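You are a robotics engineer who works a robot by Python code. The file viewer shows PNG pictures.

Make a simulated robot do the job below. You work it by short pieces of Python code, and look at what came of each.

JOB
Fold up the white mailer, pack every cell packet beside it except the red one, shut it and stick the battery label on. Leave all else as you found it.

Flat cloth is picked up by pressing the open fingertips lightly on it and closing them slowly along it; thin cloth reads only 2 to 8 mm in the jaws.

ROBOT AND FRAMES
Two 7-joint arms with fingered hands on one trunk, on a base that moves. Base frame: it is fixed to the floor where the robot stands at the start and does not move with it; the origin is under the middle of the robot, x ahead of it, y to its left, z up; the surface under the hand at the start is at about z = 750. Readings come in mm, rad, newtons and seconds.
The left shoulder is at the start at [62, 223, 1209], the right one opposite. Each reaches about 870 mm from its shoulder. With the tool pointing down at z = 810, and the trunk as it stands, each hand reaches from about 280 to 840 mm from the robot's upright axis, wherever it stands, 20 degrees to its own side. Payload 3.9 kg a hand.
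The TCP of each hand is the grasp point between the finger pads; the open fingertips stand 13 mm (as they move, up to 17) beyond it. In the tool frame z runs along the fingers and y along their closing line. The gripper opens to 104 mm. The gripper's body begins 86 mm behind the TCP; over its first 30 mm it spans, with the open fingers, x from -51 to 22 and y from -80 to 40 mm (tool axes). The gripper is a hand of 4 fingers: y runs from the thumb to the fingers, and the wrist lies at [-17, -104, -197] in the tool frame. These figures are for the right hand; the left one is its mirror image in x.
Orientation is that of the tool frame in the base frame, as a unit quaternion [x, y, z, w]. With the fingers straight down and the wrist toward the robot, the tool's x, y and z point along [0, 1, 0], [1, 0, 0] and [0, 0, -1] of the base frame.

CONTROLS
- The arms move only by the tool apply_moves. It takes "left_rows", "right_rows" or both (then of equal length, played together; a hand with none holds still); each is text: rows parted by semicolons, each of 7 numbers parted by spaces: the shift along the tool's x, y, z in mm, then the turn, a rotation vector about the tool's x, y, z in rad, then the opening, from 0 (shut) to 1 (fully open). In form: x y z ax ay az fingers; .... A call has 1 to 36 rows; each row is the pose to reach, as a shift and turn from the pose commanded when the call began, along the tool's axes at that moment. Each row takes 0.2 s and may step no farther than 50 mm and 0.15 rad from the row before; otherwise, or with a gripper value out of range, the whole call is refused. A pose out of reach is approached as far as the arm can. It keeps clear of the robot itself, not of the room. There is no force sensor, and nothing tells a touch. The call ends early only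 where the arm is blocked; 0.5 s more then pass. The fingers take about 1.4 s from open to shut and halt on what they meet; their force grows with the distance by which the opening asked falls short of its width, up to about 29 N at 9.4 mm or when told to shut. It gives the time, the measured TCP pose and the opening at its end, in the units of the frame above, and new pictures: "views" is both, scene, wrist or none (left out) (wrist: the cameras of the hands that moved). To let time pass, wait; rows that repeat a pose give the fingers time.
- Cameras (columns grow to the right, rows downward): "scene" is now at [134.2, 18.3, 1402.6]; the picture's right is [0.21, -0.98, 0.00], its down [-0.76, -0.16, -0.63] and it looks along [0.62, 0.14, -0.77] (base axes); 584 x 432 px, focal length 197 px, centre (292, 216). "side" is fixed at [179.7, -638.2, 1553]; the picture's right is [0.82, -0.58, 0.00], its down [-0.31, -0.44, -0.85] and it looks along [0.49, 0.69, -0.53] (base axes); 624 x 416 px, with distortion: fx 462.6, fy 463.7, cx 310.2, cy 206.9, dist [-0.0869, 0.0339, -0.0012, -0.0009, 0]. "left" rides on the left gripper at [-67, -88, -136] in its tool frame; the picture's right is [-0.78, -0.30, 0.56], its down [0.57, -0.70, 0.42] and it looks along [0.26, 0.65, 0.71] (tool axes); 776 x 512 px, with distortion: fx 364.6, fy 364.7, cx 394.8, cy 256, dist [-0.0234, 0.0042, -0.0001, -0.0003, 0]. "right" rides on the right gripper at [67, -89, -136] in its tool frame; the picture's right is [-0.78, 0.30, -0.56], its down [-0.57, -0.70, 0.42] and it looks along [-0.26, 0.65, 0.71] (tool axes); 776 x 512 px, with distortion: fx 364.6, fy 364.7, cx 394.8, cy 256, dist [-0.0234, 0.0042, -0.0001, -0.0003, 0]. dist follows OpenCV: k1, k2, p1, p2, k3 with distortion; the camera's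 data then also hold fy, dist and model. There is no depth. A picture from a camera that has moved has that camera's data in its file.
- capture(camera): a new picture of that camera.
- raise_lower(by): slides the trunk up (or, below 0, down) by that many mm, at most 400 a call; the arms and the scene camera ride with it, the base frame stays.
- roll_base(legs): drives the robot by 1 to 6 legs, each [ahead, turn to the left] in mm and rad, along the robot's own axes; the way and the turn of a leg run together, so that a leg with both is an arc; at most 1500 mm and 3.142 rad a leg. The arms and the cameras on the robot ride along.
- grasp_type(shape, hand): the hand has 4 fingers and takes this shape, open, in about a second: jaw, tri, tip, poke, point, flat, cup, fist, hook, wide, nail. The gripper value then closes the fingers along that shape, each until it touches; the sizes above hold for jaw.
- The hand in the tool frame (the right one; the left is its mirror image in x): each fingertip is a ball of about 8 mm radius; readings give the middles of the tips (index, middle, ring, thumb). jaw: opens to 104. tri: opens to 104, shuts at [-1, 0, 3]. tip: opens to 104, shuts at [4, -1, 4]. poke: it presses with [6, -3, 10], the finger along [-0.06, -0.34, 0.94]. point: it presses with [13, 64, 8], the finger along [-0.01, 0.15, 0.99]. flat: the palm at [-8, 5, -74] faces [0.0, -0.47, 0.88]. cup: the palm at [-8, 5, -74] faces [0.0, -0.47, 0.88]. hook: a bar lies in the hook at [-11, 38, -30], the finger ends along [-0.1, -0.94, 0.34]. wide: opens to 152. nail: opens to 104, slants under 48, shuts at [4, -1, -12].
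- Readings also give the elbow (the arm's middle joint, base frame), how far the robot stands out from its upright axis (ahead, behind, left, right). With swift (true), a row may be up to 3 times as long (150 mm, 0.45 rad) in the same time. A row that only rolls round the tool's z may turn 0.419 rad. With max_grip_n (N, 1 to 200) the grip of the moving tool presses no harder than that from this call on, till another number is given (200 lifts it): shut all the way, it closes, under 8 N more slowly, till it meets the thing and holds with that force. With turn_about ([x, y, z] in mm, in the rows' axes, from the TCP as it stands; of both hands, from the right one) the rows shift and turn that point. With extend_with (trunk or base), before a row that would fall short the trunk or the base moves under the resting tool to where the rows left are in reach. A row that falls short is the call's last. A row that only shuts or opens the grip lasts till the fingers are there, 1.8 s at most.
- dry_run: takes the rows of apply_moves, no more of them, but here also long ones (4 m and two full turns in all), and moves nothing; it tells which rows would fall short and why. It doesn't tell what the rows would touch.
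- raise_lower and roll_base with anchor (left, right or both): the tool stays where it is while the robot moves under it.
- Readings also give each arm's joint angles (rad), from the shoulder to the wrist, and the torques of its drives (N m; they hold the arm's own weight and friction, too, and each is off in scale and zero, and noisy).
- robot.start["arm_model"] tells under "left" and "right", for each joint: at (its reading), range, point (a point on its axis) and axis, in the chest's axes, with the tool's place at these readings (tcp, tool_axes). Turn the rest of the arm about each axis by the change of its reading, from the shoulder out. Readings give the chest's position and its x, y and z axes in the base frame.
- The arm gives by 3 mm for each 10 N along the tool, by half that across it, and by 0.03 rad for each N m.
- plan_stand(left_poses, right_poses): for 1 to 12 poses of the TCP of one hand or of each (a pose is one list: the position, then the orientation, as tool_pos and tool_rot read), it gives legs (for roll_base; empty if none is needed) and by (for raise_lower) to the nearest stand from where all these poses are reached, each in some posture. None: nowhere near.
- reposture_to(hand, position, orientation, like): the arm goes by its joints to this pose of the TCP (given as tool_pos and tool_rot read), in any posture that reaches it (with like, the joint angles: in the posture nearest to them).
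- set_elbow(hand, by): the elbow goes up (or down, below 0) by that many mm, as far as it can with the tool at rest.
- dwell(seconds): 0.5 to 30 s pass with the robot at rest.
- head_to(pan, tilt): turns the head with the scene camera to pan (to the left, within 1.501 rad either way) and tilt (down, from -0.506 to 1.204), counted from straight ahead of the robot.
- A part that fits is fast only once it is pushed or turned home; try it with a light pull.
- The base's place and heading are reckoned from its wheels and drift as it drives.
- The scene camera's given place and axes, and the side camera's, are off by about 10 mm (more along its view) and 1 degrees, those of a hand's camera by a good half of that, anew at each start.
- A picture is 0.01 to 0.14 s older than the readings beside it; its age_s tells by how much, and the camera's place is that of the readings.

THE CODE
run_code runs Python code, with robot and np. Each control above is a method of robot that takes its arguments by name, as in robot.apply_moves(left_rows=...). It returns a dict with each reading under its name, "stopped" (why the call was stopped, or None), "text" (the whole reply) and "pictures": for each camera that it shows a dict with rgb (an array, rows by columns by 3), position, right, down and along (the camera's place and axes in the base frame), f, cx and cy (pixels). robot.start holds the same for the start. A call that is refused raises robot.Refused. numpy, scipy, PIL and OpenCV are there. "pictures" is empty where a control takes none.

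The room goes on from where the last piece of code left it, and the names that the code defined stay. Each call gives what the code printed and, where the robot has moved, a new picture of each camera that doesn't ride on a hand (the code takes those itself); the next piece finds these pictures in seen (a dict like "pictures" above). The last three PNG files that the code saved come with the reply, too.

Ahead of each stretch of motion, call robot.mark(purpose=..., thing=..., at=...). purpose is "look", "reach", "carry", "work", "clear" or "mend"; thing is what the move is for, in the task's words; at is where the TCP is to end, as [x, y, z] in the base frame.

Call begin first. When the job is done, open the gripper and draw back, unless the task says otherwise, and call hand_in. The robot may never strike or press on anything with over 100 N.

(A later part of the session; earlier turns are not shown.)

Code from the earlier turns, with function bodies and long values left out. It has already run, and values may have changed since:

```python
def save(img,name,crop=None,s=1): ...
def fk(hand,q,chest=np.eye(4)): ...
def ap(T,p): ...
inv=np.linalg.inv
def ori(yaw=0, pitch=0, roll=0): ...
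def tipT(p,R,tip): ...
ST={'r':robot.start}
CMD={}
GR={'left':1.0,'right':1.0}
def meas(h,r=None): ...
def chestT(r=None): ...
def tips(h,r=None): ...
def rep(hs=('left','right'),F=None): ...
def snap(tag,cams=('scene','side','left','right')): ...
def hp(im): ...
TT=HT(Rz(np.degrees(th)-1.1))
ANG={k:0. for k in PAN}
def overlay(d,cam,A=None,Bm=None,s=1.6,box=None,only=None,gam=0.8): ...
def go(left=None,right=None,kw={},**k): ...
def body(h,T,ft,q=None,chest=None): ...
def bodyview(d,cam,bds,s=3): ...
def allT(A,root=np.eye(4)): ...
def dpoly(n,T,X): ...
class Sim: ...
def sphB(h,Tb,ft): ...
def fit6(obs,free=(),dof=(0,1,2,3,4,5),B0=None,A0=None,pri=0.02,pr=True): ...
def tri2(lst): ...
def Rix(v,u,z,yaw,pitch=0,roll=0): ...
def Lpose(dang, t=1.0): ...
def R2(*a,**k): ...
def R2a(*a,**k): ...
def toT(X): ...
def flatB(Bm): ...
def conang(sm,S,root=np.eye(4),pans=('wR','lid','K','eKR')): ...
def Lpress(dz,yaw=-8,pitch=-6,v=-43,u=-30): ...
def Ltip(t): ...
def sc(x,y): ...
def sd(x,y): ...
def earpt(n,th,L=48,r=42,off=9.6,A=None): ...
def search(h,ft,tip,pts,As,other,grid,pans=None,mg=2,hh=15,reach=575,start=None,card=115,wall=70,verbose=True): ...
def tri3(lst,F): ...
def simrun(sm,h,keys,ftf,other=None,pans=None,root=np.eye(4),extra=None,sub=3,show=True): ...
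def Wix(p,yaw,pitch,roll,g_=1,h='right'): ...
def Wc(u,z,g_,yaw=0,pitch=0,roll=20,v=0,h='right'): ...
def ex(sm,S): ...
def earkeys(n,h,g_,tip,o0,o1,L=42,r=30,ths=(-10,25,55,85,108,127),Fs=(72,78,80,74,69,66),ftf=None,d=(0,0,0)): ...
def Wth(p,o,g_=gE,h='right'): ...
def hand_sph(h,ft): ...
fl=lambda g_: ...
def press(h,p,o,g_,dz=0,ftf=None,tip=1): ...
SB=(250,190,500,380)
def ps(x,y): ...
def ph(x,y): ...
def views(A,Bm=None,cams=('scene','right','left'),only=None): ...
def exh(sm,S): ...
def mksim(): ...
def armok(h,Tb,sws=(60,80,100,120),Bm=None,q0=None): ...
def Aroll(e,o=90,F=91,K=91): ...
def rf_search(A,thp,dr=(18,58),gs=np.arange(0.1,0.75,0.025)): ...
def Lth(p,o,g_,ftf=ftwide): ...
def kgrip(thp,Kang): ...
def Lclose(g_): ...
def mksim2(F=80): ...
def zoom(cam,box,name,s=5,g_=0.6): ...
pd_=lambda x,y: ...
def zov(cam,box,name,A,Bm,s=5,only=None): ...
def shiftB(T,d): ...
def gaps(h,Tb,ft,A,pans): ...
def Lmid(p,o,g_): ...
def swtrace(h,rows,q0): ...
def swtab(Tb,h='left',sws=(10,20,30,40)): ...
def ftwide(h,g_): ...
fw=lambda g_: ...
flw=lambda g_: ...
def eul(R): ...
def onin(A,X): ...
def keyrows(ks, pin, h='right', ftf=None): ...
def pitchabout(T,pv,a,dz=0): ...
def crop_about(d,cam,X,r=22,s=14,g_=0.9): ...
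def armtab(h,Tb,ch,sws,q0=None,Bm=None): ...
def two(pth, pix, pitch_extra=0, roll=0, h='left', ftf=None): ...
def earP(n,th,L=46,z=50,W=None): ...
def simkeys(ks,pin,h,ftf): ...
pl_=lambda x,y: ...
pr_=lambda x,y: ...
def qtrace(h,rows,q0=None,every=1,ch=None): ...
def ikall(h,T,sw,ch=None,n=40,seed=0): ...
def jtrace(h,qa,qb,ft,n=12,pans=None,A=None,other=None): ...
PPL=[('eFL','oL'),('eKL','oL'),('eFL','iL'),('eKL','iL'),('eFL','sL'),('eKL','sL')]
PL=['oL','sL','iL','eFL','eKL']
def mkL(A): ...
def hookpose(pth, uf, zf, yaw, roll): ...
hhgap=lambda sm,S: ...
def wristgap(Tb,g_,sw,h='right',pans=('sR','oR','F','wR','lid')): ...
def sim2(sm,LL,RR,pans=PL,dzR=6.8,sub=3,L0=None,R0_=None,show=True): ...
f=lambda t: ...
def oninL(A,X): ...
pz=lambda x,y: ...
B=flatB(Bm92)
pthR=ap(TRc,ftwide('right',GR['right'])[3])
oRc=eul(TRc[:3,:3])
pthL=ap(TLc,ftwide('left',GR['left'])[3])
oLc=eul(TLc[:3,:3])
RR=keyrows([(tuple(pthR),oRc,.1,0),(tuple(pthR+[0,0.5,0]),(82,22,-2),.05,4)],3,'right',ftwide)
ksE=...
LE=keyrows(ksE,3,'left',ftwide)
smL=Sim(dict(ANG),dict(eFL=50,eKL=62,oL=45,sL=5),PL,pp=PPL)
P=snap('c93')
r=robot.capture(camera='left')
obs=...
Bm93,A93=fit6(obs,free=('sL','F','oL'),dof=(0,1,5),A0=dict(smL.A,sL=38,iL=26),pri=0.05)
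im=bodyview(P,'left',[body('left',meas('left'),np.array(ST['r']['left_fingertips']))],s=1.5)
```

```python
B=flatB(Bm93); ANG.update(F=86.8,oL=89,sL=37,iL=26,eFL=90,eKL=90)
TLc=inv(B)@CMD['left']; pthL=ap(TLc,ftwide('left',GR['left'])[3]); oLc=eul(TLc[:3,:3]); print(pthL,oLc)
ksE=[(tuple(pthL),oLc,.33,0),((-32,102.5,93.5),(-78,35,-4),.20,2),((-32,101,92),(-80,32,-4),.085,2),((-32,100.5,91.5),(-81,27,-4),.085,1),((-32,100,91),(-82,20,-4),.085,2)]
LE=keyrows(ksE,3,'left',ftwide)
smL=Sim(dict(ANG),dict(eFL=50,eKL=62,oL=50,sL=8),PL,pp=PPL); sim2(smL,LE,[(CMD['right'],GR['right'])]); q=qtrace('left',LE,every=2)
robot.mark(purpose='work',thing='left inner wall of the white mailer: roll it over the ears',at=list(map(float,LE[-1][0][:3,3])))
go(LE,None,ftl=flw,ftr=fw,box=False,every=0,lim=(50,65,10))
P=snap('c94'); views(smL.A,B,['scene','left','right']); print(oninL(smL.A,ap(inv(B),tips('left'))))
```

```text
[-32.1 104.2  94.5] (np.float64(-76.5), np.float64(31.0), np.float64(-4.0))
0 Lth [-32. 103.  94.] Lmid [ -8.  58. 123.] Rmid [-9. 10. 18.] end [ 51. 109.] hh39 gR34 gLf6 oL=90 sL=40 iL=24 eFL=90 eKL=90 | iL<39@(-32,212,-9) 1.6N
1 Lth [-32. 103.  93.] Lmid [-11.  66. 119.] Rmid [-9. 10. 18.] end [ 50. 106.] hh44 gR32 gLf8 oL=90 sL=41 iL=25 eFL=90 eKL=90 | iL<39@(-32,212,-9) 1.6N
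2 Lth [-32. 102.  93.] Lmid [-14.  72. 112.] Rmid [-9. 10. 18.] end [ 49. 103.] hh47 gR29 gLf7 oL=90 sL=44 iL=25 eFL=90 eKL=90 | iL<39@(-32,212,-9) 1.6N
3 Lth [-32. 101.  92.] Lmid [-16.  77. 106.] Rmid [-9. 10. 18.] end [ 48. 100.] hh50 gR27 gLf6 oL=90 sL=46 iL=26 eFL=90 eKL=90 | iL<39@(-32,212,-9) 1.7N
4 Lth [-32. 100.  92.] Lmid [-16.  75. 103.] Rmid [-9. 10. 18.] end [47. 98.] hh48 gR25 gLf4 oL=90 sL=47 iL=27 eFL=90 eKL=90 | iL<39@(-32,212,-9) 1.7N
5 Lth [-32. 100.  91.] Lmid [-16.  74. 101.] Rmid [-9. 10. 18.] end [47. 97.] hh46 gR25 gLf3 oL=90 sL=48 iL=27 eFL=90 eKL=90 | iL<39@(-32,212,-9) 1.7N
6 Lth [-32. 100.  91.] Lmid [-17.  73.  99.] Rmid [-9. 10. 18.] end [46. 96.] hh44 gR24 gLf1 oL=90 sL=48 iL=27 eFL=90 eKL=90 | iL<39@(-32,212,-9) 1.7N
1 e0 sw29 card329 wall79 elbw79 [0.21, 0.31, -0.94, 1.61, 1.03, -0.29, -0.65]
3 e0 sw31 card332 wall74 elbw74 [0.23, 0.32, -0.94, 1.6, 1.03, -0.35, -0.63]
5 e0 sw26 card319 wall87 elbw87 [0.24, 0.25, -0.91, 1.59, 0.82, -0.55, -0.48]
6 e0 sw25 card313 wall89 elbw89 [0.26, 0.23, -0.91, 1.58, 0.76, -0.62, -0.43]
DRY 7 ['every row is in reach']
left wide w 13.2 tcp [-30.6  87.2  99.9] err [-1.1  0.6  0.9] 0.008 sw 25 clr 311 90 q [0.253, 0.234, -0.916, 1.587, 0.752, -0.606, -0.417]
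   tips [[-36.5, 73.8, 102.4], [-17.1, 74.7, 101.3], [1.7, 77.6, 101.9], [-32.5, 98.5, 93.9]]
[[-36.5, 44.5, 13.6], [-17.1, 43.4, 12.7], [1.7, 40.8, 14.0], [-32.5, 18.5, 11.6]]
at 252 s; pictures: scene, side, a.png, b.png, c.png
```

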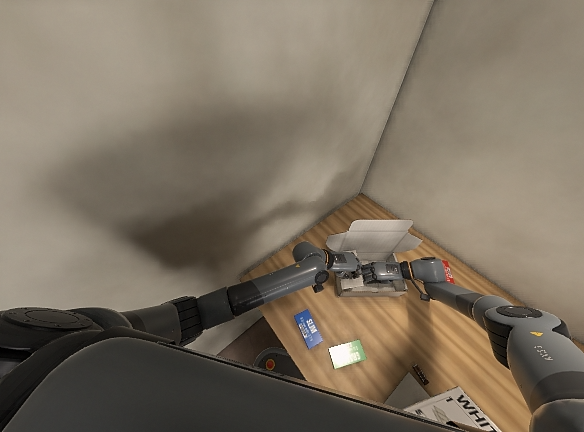

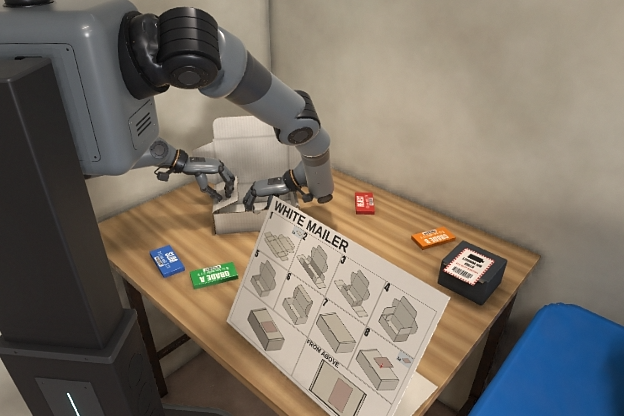

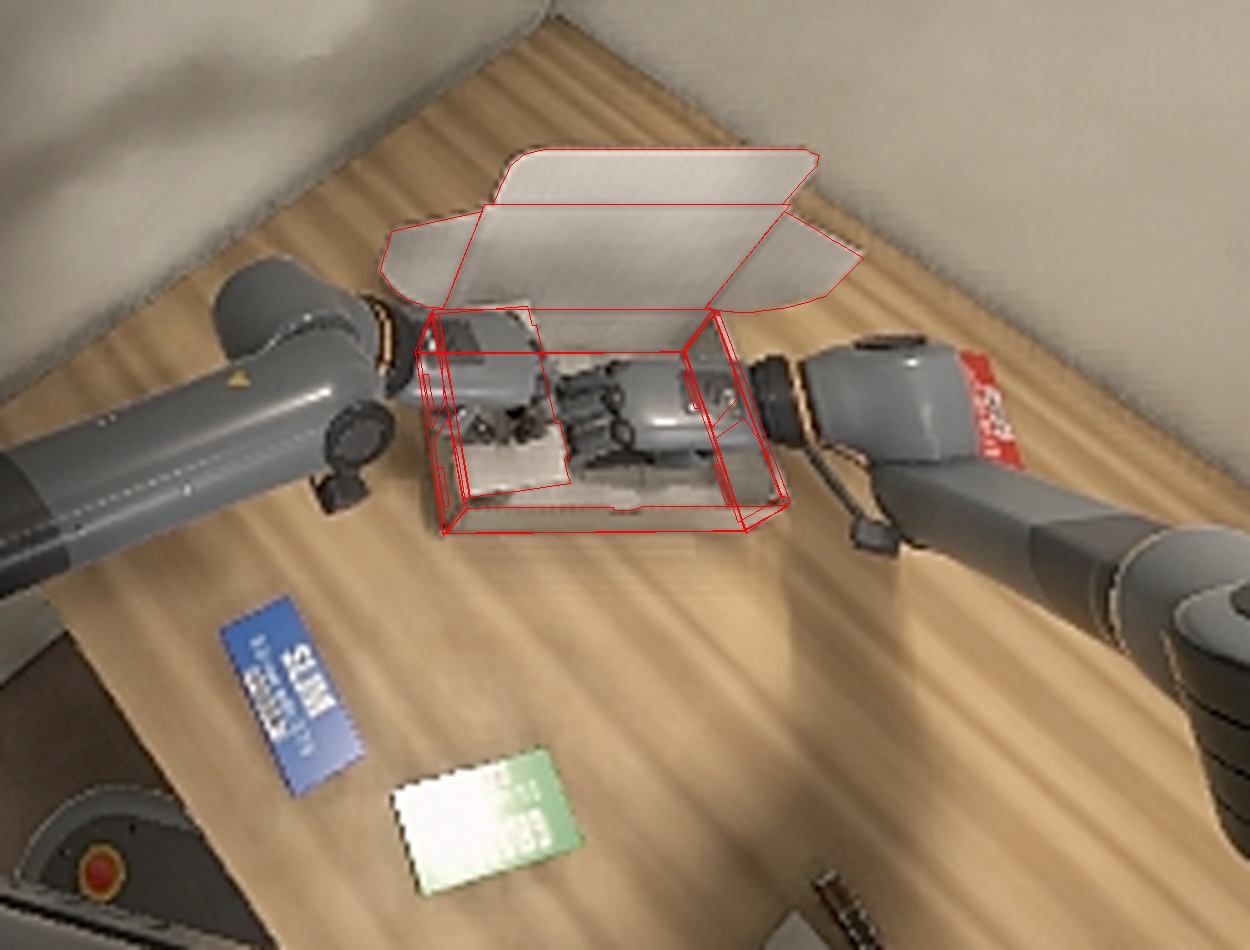

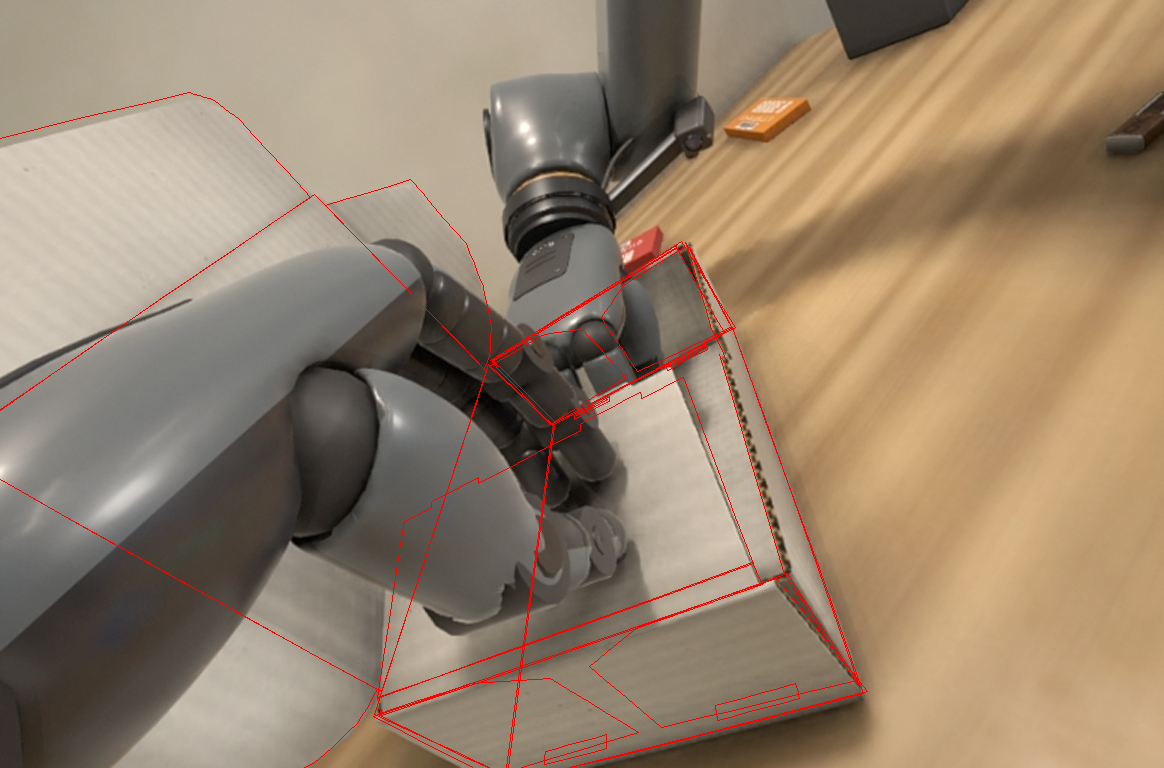

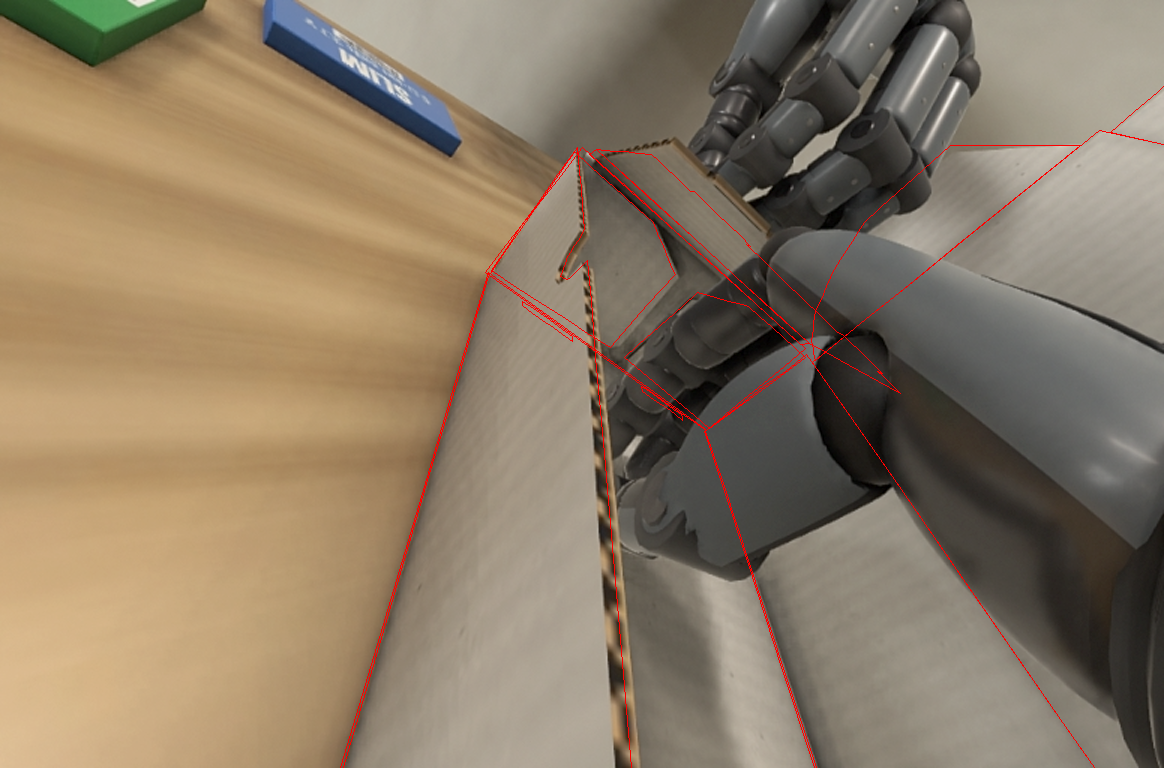

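```python
import inspect
P=snap('resume1')
rep()
print(ANG, SB)
views(ANG,B)
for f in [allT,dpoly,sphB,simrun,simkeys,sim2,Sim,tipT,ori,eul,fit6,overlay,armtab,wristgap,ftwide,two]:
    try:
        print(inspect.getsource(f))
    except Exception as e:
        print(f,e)
```

```text
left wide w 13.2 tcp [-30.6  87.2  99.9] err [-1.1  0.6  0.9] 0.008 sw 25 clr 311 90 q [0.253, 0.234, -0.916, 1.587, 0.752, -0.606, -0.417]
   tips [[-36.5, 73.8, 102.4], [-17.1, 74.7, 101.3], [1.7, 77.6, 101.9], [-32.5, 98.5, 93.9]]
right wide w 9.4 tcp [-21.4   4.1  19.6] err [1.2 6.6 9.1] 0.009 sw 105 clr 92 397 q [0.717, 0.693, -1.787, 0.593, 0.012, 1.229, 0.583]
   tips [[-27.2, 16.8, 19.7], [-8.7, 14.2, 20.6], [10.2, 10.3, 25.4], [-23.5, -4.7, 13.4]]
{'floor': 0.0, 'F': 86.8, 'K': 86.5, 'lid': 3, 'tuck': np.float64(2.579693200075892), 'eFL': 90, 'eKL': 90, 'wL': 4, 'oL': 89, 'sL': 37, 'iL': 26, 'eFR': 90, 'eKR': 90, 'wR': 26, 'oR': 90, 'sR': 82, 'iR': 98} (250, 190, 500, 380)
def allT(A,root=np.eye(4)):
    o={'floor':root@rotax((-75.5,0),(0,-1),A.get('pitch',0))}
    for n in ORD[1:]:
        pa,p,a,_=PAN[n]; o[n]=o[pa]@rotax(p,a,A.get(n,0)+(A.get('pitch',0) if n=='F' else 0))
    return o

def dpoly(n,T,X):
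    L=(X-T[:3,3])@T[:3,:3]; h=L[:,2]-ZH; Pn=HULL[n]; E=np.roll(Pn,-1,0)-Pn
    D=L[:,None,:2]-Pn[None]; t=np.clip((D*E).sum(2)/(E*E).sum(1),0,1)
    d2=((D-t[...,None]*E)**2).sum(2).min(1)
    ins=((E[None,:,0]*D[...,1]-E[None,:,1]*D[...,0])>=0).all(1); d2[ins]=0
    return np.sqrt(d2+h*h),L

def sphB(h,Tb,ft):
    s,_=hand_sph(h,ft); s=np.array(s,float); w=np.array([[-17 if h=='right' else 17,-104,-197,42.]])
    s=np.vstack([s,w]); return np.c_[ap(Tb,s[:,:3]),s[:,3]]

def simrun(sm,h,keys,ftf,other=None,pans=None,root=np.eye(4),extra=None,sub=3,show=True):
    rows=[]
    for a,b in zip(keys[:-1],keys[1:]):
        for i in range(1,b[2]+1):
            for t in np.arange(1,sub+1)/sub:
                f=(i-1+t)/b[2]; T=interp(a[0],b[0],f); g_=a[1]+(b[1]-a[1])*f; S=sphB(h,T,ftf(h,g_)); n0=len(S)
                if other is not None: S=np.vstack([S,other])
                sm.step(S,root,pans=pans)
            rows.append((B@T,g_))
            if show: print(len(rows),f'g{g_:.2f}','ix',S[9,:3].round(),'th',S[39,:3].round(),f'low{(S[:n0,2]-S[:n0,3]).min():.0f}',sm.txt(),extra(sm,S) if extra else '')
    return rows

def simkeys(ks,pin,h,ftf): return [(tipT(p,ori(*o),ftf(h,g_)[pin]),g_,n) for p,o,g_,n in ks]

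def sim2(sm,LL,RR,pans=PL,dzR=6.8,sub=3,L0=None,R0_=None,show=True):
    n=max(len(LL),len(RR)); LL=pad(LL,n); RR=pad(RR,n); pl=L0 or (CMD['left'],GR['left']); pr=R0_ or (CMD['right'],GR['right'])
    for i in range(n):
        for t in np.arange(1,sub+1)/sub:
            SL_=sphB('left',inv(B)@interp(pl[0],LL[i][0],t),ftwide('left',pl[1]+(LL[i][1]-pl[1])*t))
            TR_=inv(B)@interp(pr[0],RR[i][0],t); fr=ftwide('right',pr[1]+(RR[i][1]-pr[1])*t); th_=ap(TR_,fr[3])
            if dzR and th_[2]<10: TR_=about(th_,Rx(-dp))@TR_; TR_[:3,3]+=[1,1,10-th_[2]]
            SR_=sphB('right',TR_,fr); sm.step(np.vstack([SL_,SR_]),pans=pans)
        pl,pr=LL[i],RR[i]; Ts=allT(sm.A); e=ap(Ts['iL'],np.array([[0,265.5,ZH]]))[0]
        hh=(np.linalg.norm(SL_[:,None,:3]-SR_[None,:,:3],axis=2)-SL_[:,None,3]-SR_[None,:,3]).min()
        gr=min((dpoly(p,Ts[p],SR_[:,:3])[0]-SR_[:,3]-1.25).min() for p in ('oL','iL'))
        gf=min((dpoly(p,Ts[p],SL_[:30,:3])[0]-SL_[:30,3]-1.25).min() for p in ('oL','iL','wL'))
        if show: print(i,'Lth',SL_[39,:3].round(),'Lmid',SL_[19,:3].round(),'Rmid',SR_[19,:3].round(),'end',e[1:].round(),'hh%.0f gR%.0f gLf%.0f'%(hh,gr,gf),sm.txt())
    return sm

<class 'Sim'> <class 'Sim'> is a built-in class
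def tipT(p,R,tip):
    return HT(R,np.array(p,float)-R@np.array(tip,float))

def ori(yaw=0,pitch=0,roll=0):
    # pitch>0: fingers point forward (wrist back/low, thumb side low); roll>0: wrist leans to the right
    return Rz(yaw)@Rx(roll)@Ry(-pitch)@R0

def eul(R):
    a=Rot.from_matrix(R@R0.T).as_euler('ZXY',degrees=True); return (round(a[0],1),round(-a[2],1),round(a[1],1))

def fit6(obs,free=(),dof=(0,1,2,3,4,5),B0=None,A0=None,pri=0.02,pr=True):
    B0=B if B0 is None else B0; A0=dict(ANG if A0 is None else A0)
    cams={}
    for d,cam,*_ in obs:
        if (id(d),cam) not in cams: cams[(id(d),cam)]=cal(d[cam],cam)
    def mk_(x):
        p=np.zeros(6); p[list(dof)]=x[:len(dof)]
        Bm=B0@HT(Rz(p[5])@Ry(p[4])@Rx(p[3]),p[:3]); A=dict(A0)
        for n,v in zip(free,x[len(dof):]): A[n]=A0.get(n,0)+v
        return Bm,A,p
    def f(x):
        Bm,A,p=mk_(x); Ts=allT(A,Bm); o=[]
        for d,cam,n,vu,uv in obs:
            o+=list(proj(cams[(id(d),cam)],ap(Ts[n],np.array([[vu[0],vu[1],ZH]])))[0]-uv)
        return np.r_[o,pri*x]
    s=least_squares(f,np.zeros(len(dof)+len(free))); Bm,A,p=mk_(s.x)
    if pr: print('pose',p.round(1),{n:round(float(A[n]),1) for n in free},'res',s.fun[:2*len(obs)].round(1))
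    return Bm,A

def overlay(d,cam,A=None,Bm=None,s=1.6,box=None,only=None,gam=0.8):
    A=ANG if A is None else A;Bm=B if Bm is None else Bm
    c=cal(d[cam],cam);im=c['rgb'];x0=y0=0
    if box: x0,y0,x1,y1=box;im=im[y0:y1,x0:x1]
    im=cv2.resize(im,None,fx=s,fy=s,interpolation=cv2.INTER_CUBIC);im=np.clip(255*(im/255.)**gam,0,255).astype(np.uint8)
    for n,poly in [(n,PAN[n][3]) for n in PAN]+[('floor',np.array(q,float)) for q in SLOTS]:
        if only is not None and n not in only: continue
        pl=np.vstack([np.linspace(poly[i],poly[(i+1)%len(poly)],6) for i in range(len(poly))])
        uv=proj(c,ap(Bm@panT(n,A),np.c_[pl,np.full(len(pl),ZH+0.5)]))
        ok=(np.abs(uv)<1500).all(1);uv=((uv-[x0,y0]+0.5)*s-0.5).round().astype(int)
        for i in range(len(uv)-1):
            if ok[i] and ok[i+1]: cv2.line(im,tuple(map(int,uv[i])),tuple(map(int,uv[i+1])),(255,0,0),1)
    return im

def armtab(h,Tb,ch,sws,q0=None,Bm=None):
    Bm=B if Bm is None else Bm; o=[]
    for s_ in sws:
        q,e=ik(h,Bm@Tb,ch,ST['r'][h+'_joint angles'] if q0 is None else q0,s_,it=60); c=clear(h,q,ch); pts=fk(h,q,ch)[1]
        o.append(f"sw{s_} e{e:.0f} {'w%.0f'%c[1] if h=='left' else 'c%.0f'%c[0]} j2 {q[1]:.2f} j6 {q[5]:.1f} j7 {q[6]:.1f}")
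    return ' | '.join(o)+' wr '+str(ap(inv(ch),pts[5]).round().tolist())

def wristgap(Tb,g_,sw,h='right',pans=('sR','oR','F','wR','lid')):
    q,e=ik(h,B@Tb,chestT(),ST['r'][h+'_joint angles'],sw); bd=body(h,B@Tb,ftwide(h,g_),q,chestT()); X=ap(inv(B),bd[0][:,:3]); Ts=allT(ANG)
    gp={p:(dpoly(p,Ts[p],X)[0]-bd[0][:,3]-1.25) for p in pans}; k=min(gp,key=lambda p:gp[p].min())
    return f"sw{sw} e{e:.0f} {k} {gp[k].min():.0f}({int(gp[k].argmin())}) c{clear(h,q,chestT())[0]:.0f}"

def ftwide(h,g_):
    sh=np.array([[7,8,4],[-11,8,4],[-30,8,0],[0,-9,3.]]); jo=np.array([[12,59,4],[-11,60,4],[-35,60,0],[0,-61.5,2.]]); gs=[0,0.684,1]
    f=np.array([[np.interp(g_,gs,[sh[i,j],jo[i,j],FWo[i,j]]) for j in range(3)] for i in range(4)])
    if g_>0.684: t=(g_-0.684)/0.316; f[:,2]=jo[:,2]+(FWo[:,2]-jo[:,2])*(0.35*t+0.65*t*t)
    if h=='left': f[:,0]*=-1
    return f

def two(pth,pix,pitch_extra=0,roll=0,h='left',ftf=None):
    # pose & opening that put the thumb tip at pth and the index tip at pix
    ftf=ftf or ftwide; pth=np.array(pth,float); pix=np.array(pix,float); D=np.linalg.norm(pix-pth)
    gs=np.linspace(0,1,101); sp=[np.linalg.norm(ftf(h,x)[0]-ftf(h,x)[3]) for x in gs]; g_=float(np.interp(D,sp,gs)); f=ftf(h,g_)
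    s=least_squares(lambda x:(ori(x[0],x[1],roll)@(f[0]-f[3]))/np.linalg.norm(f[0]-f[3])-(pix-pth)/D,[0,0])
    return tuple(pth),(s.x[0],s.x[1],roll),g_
at 252 s; pictures: a.png, b.png, c.png
```

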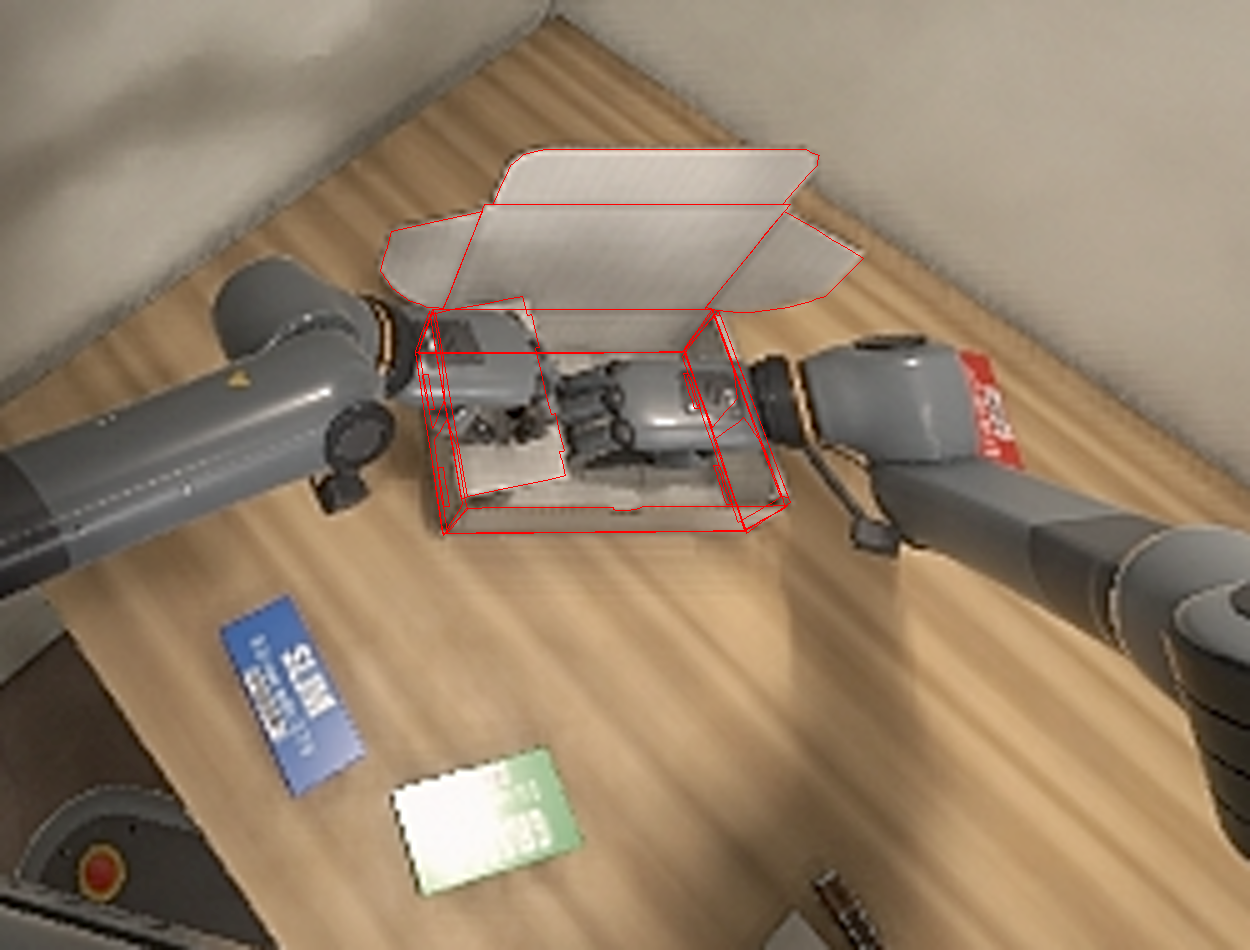

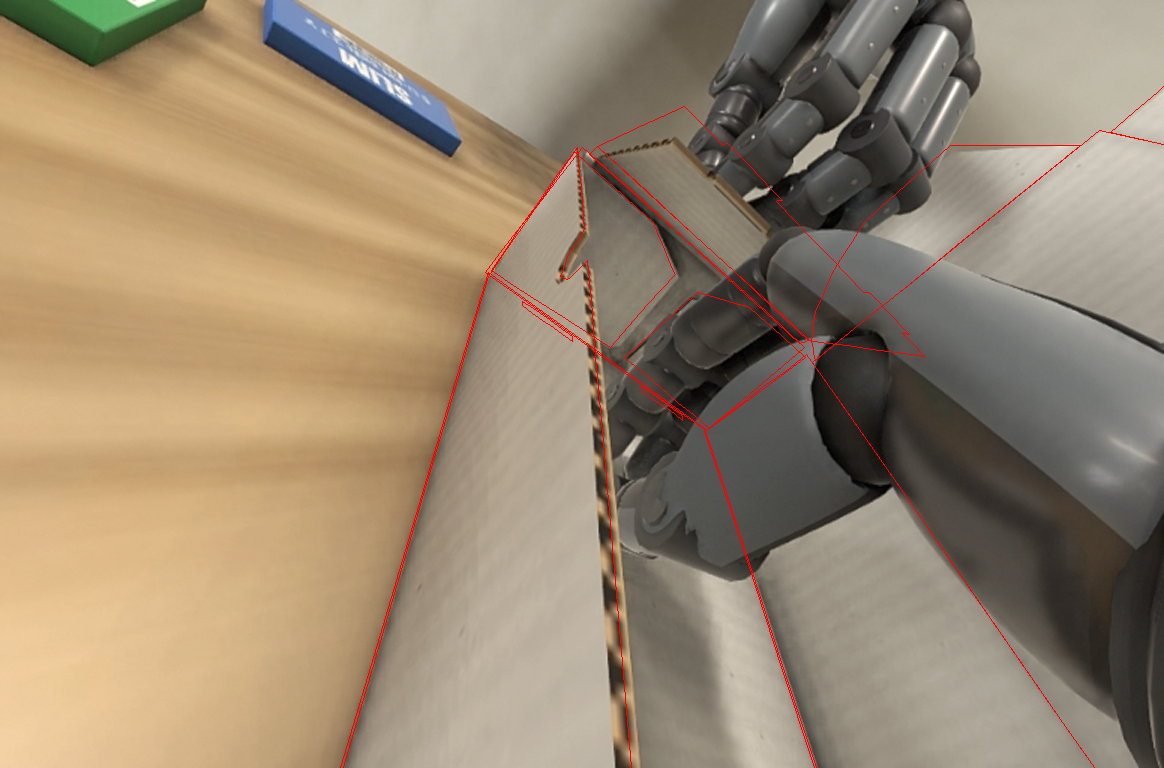

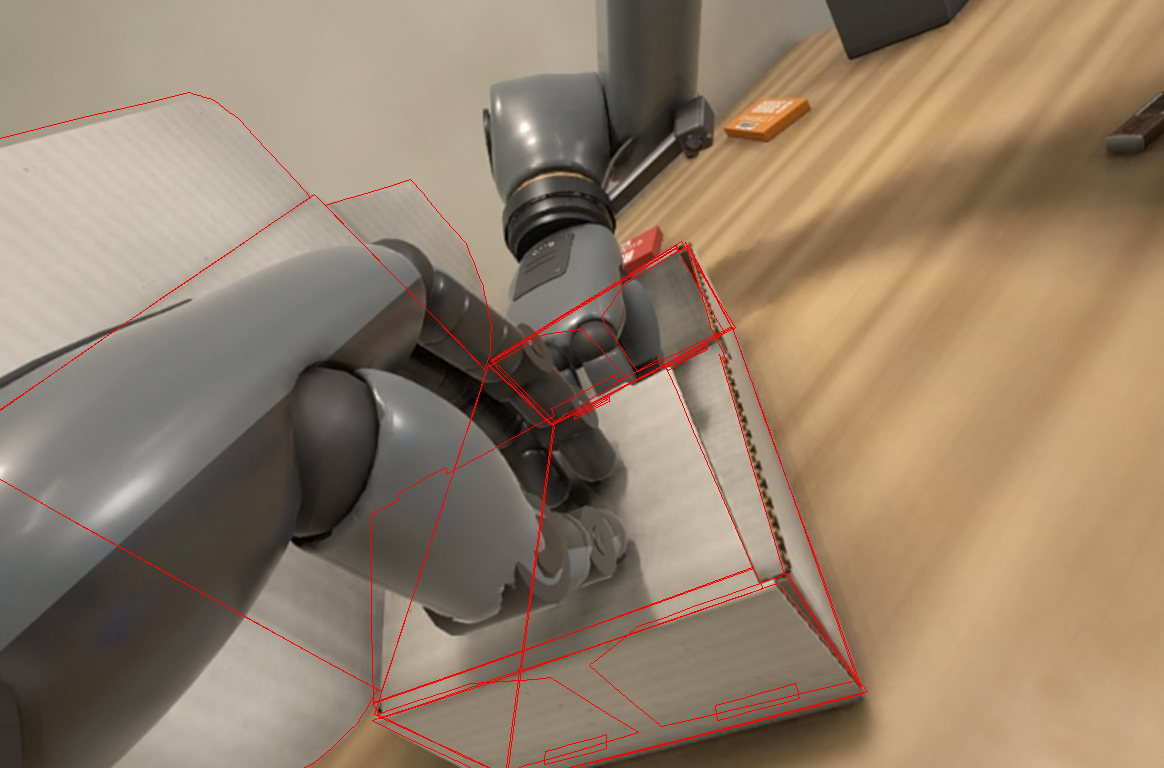

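```python
ANG.update(oL=90,sL=44,iL=27)
TLc=inv(B)@CMD['left']; pm=ap(TLc,ftwide('left',GR['left'])[1]); oLc=eul(TLc[:3,:3]); print(pm,oLc)
ks=[(pm,oLc,.085,0),(pm+[0,-1.5,-7],(-82,8,-5),0.10,2),(pm+[0,-3,-13],(-83,-6,-6),0.24,3),(pm+[0,-4.5,-16],(-84,-4,-6),0.42,3),(pm+[0,-6,-18],(-85,10,-5),0.52,2),(pm+[0,-7,-21],(-86,20,-4),0.48,2)]
LE=keyrows(ks,1,'left',ftwide)
smL=Sim(dict(ANG),dict(eFL=50,eKL=62,oL=50,sL=12),PL,pp=PPL); sim2(smL,LE,[(CMD['right'],GR['right'])]); q=qtrace('left',LE,every=2)
print(chestT(), ap(inv(TT),fk('right',ST['r']['right_joint angles'],chestT())[1]).round())
```

```text
[-16.5  73.3  99.4] (np.float64(-82.0), np.float64(20.0), np.float64(-4.0))
0 Lth [-32. 101.  90.] Lmid [-17.  73.  96.] Rmid [-9. 10. 18.] end [46. 92.] hh41 gR21 gLf-0 oL=90 sL=47 iL=31 eFL=90 eKL=90 | iL<39@(-32,211,-9) 1.2N
1 Lth [-32. 102.  90.] Lmid [-17.  72.  92.] Rmid [-9. 10. 18.] end [63. 84.] hh37 gR33 gLf-0 oL=76 sL=52 iL=45 eFL=88 eKL=88 | iL<19@(-17,257,-9) 0.6N
2 Lth [-33. 109.  90.] Lmid [-17.  71.  90.] Rmid [-9. 10. 18.] end [64. 82.] hh33 gR32 gLf-0 oL=75 sL=53 iL=47 eFL=88 eKL=88 | iL<19@(-17,259,-9) 0.6N
3 Lth [-33. 116.  92.] Lmid [-17.  71.  88.] Rmid [-9. 10. 18.] end [65. 80.] hh30 gR33 gLf-0 oL=74 sL=54 iL=49 eFL=88 eKL=88 | iL<19@(-17,261,-9) 0.6N
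4 Lth [-33. 122.  94.] Lmid [-17.  70.  86.] Rmid [-9. 10. 18.] end [67. 77.] hh27 gR33 gLf-0 oL=72 sL=56 iL=50 eFL=88 eKL=88 | iL<19@(-17,262,-9) 0.6N
5 Lth [-34. 131.  94.] Lmid [-17.  70.  85.] Rmid [-9. 10. 18.] end [67. 76.] hh28 gR33 gLf-0 oL=72 sL=56 iL=51 eFL=88 eKL=88 | iL<19@(-17,263,-9) 0.6N
6 Lth [-35. 139.  93.] Lmid [-17.  69.  84.] Rmid [-9. 10. 18.] end [68. 75.] hh30 gR33 gLf-0 oL=71 sL=57 iL=51 eFL=88 eKL=88 | iL<19@(-17,264,-9) 0.6N
7 Lth [-35. 148.  92.] Lmid [-17.  69.  83.] Rmid [-9. 10. 18.] end [68. 74.] hh31 gR33 gLf-0 oL=71 sL=57 iL=52 eFL=88 eKL=88 | iL<19@(-17,265,-9) 0.6N
8 Lth [-36. 155.  81.] Lmid [-17.  68.  82.] Rmid [-9. 10. 18.] end [69. 73.] hh33 gR33 gLf-0 oL=71 sL=58 iL=53 eFL=88 eKL=88 | iL<19@(-17,266,-9) 0.6N
9 Lth [-37. 161.  67.] Lmid [-17.  67.  81.] Rmid [-9. 10. 18.] end [69. 72.] hh32 gR33 gLf-0 oL=70 sL=58 iL=53 eFL=88 eKL=88 | iL<19@(-17,267,-9) 0.6N
10 Lth [-36. 156.  58.] Lmid [-17.  67.  80.] Rmid [-9. 10. 18.] end [70. 71.] hh31 gR33 gLf-0 oL=70 sL=59 iL=54 eFL=88 eKL=88 | iL<19@(-17,268,-9) 0.6N
11 Lth [-35. 151.  50.] Lmid [-17.  66.  78.] Rmid [-9. 10. 18.] end [68. 69.] hh30 gR32 gLf-0 oL=71 sL=59 iL=54 eFL=88 eKL=88 | iL<19@(-17,267,-9) 0.6N
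1 e0 sw24 card295 wall93 elbw93 [0.34, 0.16, -0.93, 1.52, 0.65, -0.83, -0.27]
3 e0 sw26 card287 wall91 elbw91 [0.43, 0.13, -0.95, 1.46, 0.64, -1.0, -0.21]
5 e0 sw27 card287 wall88 elbw88 [0.46, 0.12, -0.95, 1.44, 0.65, -1.07, -0.2]
7 e0 sw28 card294 wall84 elbw84 [0.44, 0.15, -0.95, 1.48, 0.66, -1.05, -0.23]
9 e0 sw27 card321 wall81 elbw81 [0.3, 0.24, -0.91, 1.55, 0.77, -0.79, -0.42]
11 e0 sw30 card338 wall77 elbw77 [0.27, 0.27, -0.91, 1.52, 0.98, -0.6, -0.65]
[[   0.7   -0.8   -0.   215. ]
 [   0.8    0.7   -0.   129.1]
 [   0.    -0.     1.  1381.3]
 [   0.     0.     0.     1. ]] [[ 385.    6. 1382.]
 [ 437.  -40. 1387.]
 [ 509.  -47. 1339.]
 [ 666.  -45. 1208.]
 [ 742.  -30. 1125.]
 [ 878.   83.  963.]
 [ 846.  118.  935.]]
at 252 s; pictures: none, as the robot has not moved
```

```python
ks=[(pm,oLc,.085,0),(pm+[0,-.5,-6],(-82,8,-5),0.10,2),(pm+[0,-1,-10],(-83,-5,-6),0.22,2),(pm+[0,-1,-12],(-84,-3,-6),0.38,2),(pm+[0,-1,-14],(-85,10,-5),0.45,2),(pm+[0,-1,-17],(-86,20,-4),0.41,2)]
LE=keyrows(ks,1,'left',ftwide)
for T,g_ in LE: print(round(g_,2),ap(inv(B)@T,flw(g_)).round().tolist(),gaps('left',inv(B)@T,flw(g_),ANG,['wL','lid','F'])[0])
q=qtrace('left',LE,every=2)
robot.mark(purpose='work',thing='left inner wall of the white mailer: roll it over the ears',at=list(map(float,LE[-1][0][:3,3])))
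if go(LE,None,ftl=flw,ftr=fw,box=False,every=0,lim=(50,65,10)):
    A=dict(ANG,oL=86,sL=50,iL=44)
    P=snap('c95'); views(A,B,['scene','left','right']); print(oninL(A,ap(inv(B),tips('left'))))
```

```text
0.09 [[-35.0, 71.0, 98.0], [-17.0, 73.0, 96.0], [3.0, 77.0, 99.0], [-32.0, 102.0, 91.0]] {'wL': (53.1, 53), 'lid': (51.2, 54), 'F': (40.9, 39)}
0.1 [[-35.0, 70.0, 95.0], [-17.0, 73.0, 93.0], [3.0, 76.0, 96.0], [-32.0, 103.0, 91.0]] {'wL': (51.6, 53), 'lid': (49.1, 54), 'F': (40.4, 9)}
0.16 [[-35.0, 70.0, 93.0], [-17.0, 73.0, 91.0], [4.0, 75.0, 93.0], [-33.0, 112.0, 93.0]] {'wL': (50.2, 52), 'lid': (47.6, 54), 'F': (39.2, 9)}
0.22 [[-36.0, 70.0, 91.0], [-17.0, 72.0, 89.0], [4.0, 75.0, 91.0], [-33.0, 121.0, 96.0]] {'wL': (48.2, 51), 'lid': (46.1, 54), 'F': (38.1, 9)}
0.3 [[-37.0, 70.0, 91.0], [-17.0, 72.0, 88.0], [5.0, 74.0, 90.0], [-34.0, 133.0, 95.0]] {'wL': (48.1, 51), 'lid': (46.9, 54), 'F': (37.2, 9)}
0.38 [[-37.0, 71.0, 90.0], [-17.0, 72.0, 87.0], [5.0, 74.0, 89.0], [-35.0, 146.0, 94.0]] {'wL': (48.0, 51), 'lid': (47.7, 54), 'F': (36.3, 9)}
0.42 [[-37.0, 71.0, 88.0], [-17.0, 72.0, 86.0], [6.0, 75.0, 88.0], [-35.0, 151.0, 84.0]] {'wL': (49.5, 51), 'lid': (49.6, 54), 'F': (35.6, 9)}
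0.45 [[-38.0, 71.0, 87.0], [-17.0, 72.0, 85.0], [6.0, 75.0, 87.0], [-36.0, 156.0, 73.0]] {'wL': (50.9, 51), 'lid': (51.6, 54), 'F': (34.9, 9)}
0.43 [[-38.0, 71.0, 85.0], [-17.0, 72.0, 84.0], [6.0, 75.0, 86.0], [-35.0, 151.0, 65.0]] {'wL': (51.7, 52), 'lid': (52.9, 54), 'F': (34.5, 9)}
0.41 [[-37.0, 71.0, 84.0], [-17.0, 72.0, 82.0], [6.0, 75.0, 85.0], [-35.0, 147.0, 58.0]] {'wL': (52.2, 52), 'lid': (54.5, 54), 'F': (34.1, 9)}
1 e0 sw24 card296 wall92 elbw92 [0.34, 0.17, -0.93, 1.53, 0.65, -0.84, -0.27]
3 e0 sw27 card286 wall89 elbw89 [0.46, 0.12, -0.95, 1.45, 0.65, -1.07, -0.19]
5 e0 sw28 card297 wall83 elbw83 [0.43, 0.16, -0.94, 1.5, 0.67, -1.04, -0.23]
7 e0 sw27 card322 wall80 elbw80 [0.3, 0.24, -0.91, 1.57, 0.76, -0.8, -0.41]
9 e0 sw30 card339 wall76 elbw76 [0.27, 0.28, -0.9, 1.54, 0.97, -0.61, -0.64]
DRY 10 ['every row is in reach']
left wide w 64.3 tcp [-30.9 109.3  74.7] err [-0.1 -0.3  1.1] 0.006 sw 40 clr 337 48 q [0.356, 0.361, -1.025, 1.555, 1.002, -0.508, -0.531]
   tips [[-37.4, 70.3, 84.7], [-16.2, 68.1, 85.2], [4.7, 74.8, 86.7], [-33.6, 145.5, 58.3]]
[[-37.4, 48.4, 6.7], [-16.2, 50.6, 7.2], [4.7, 43.9, 8.7], [-33.6, -26.8, -19.7]]
at 255 s; pictures: scene, side, a.png, b.png, c.png
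```

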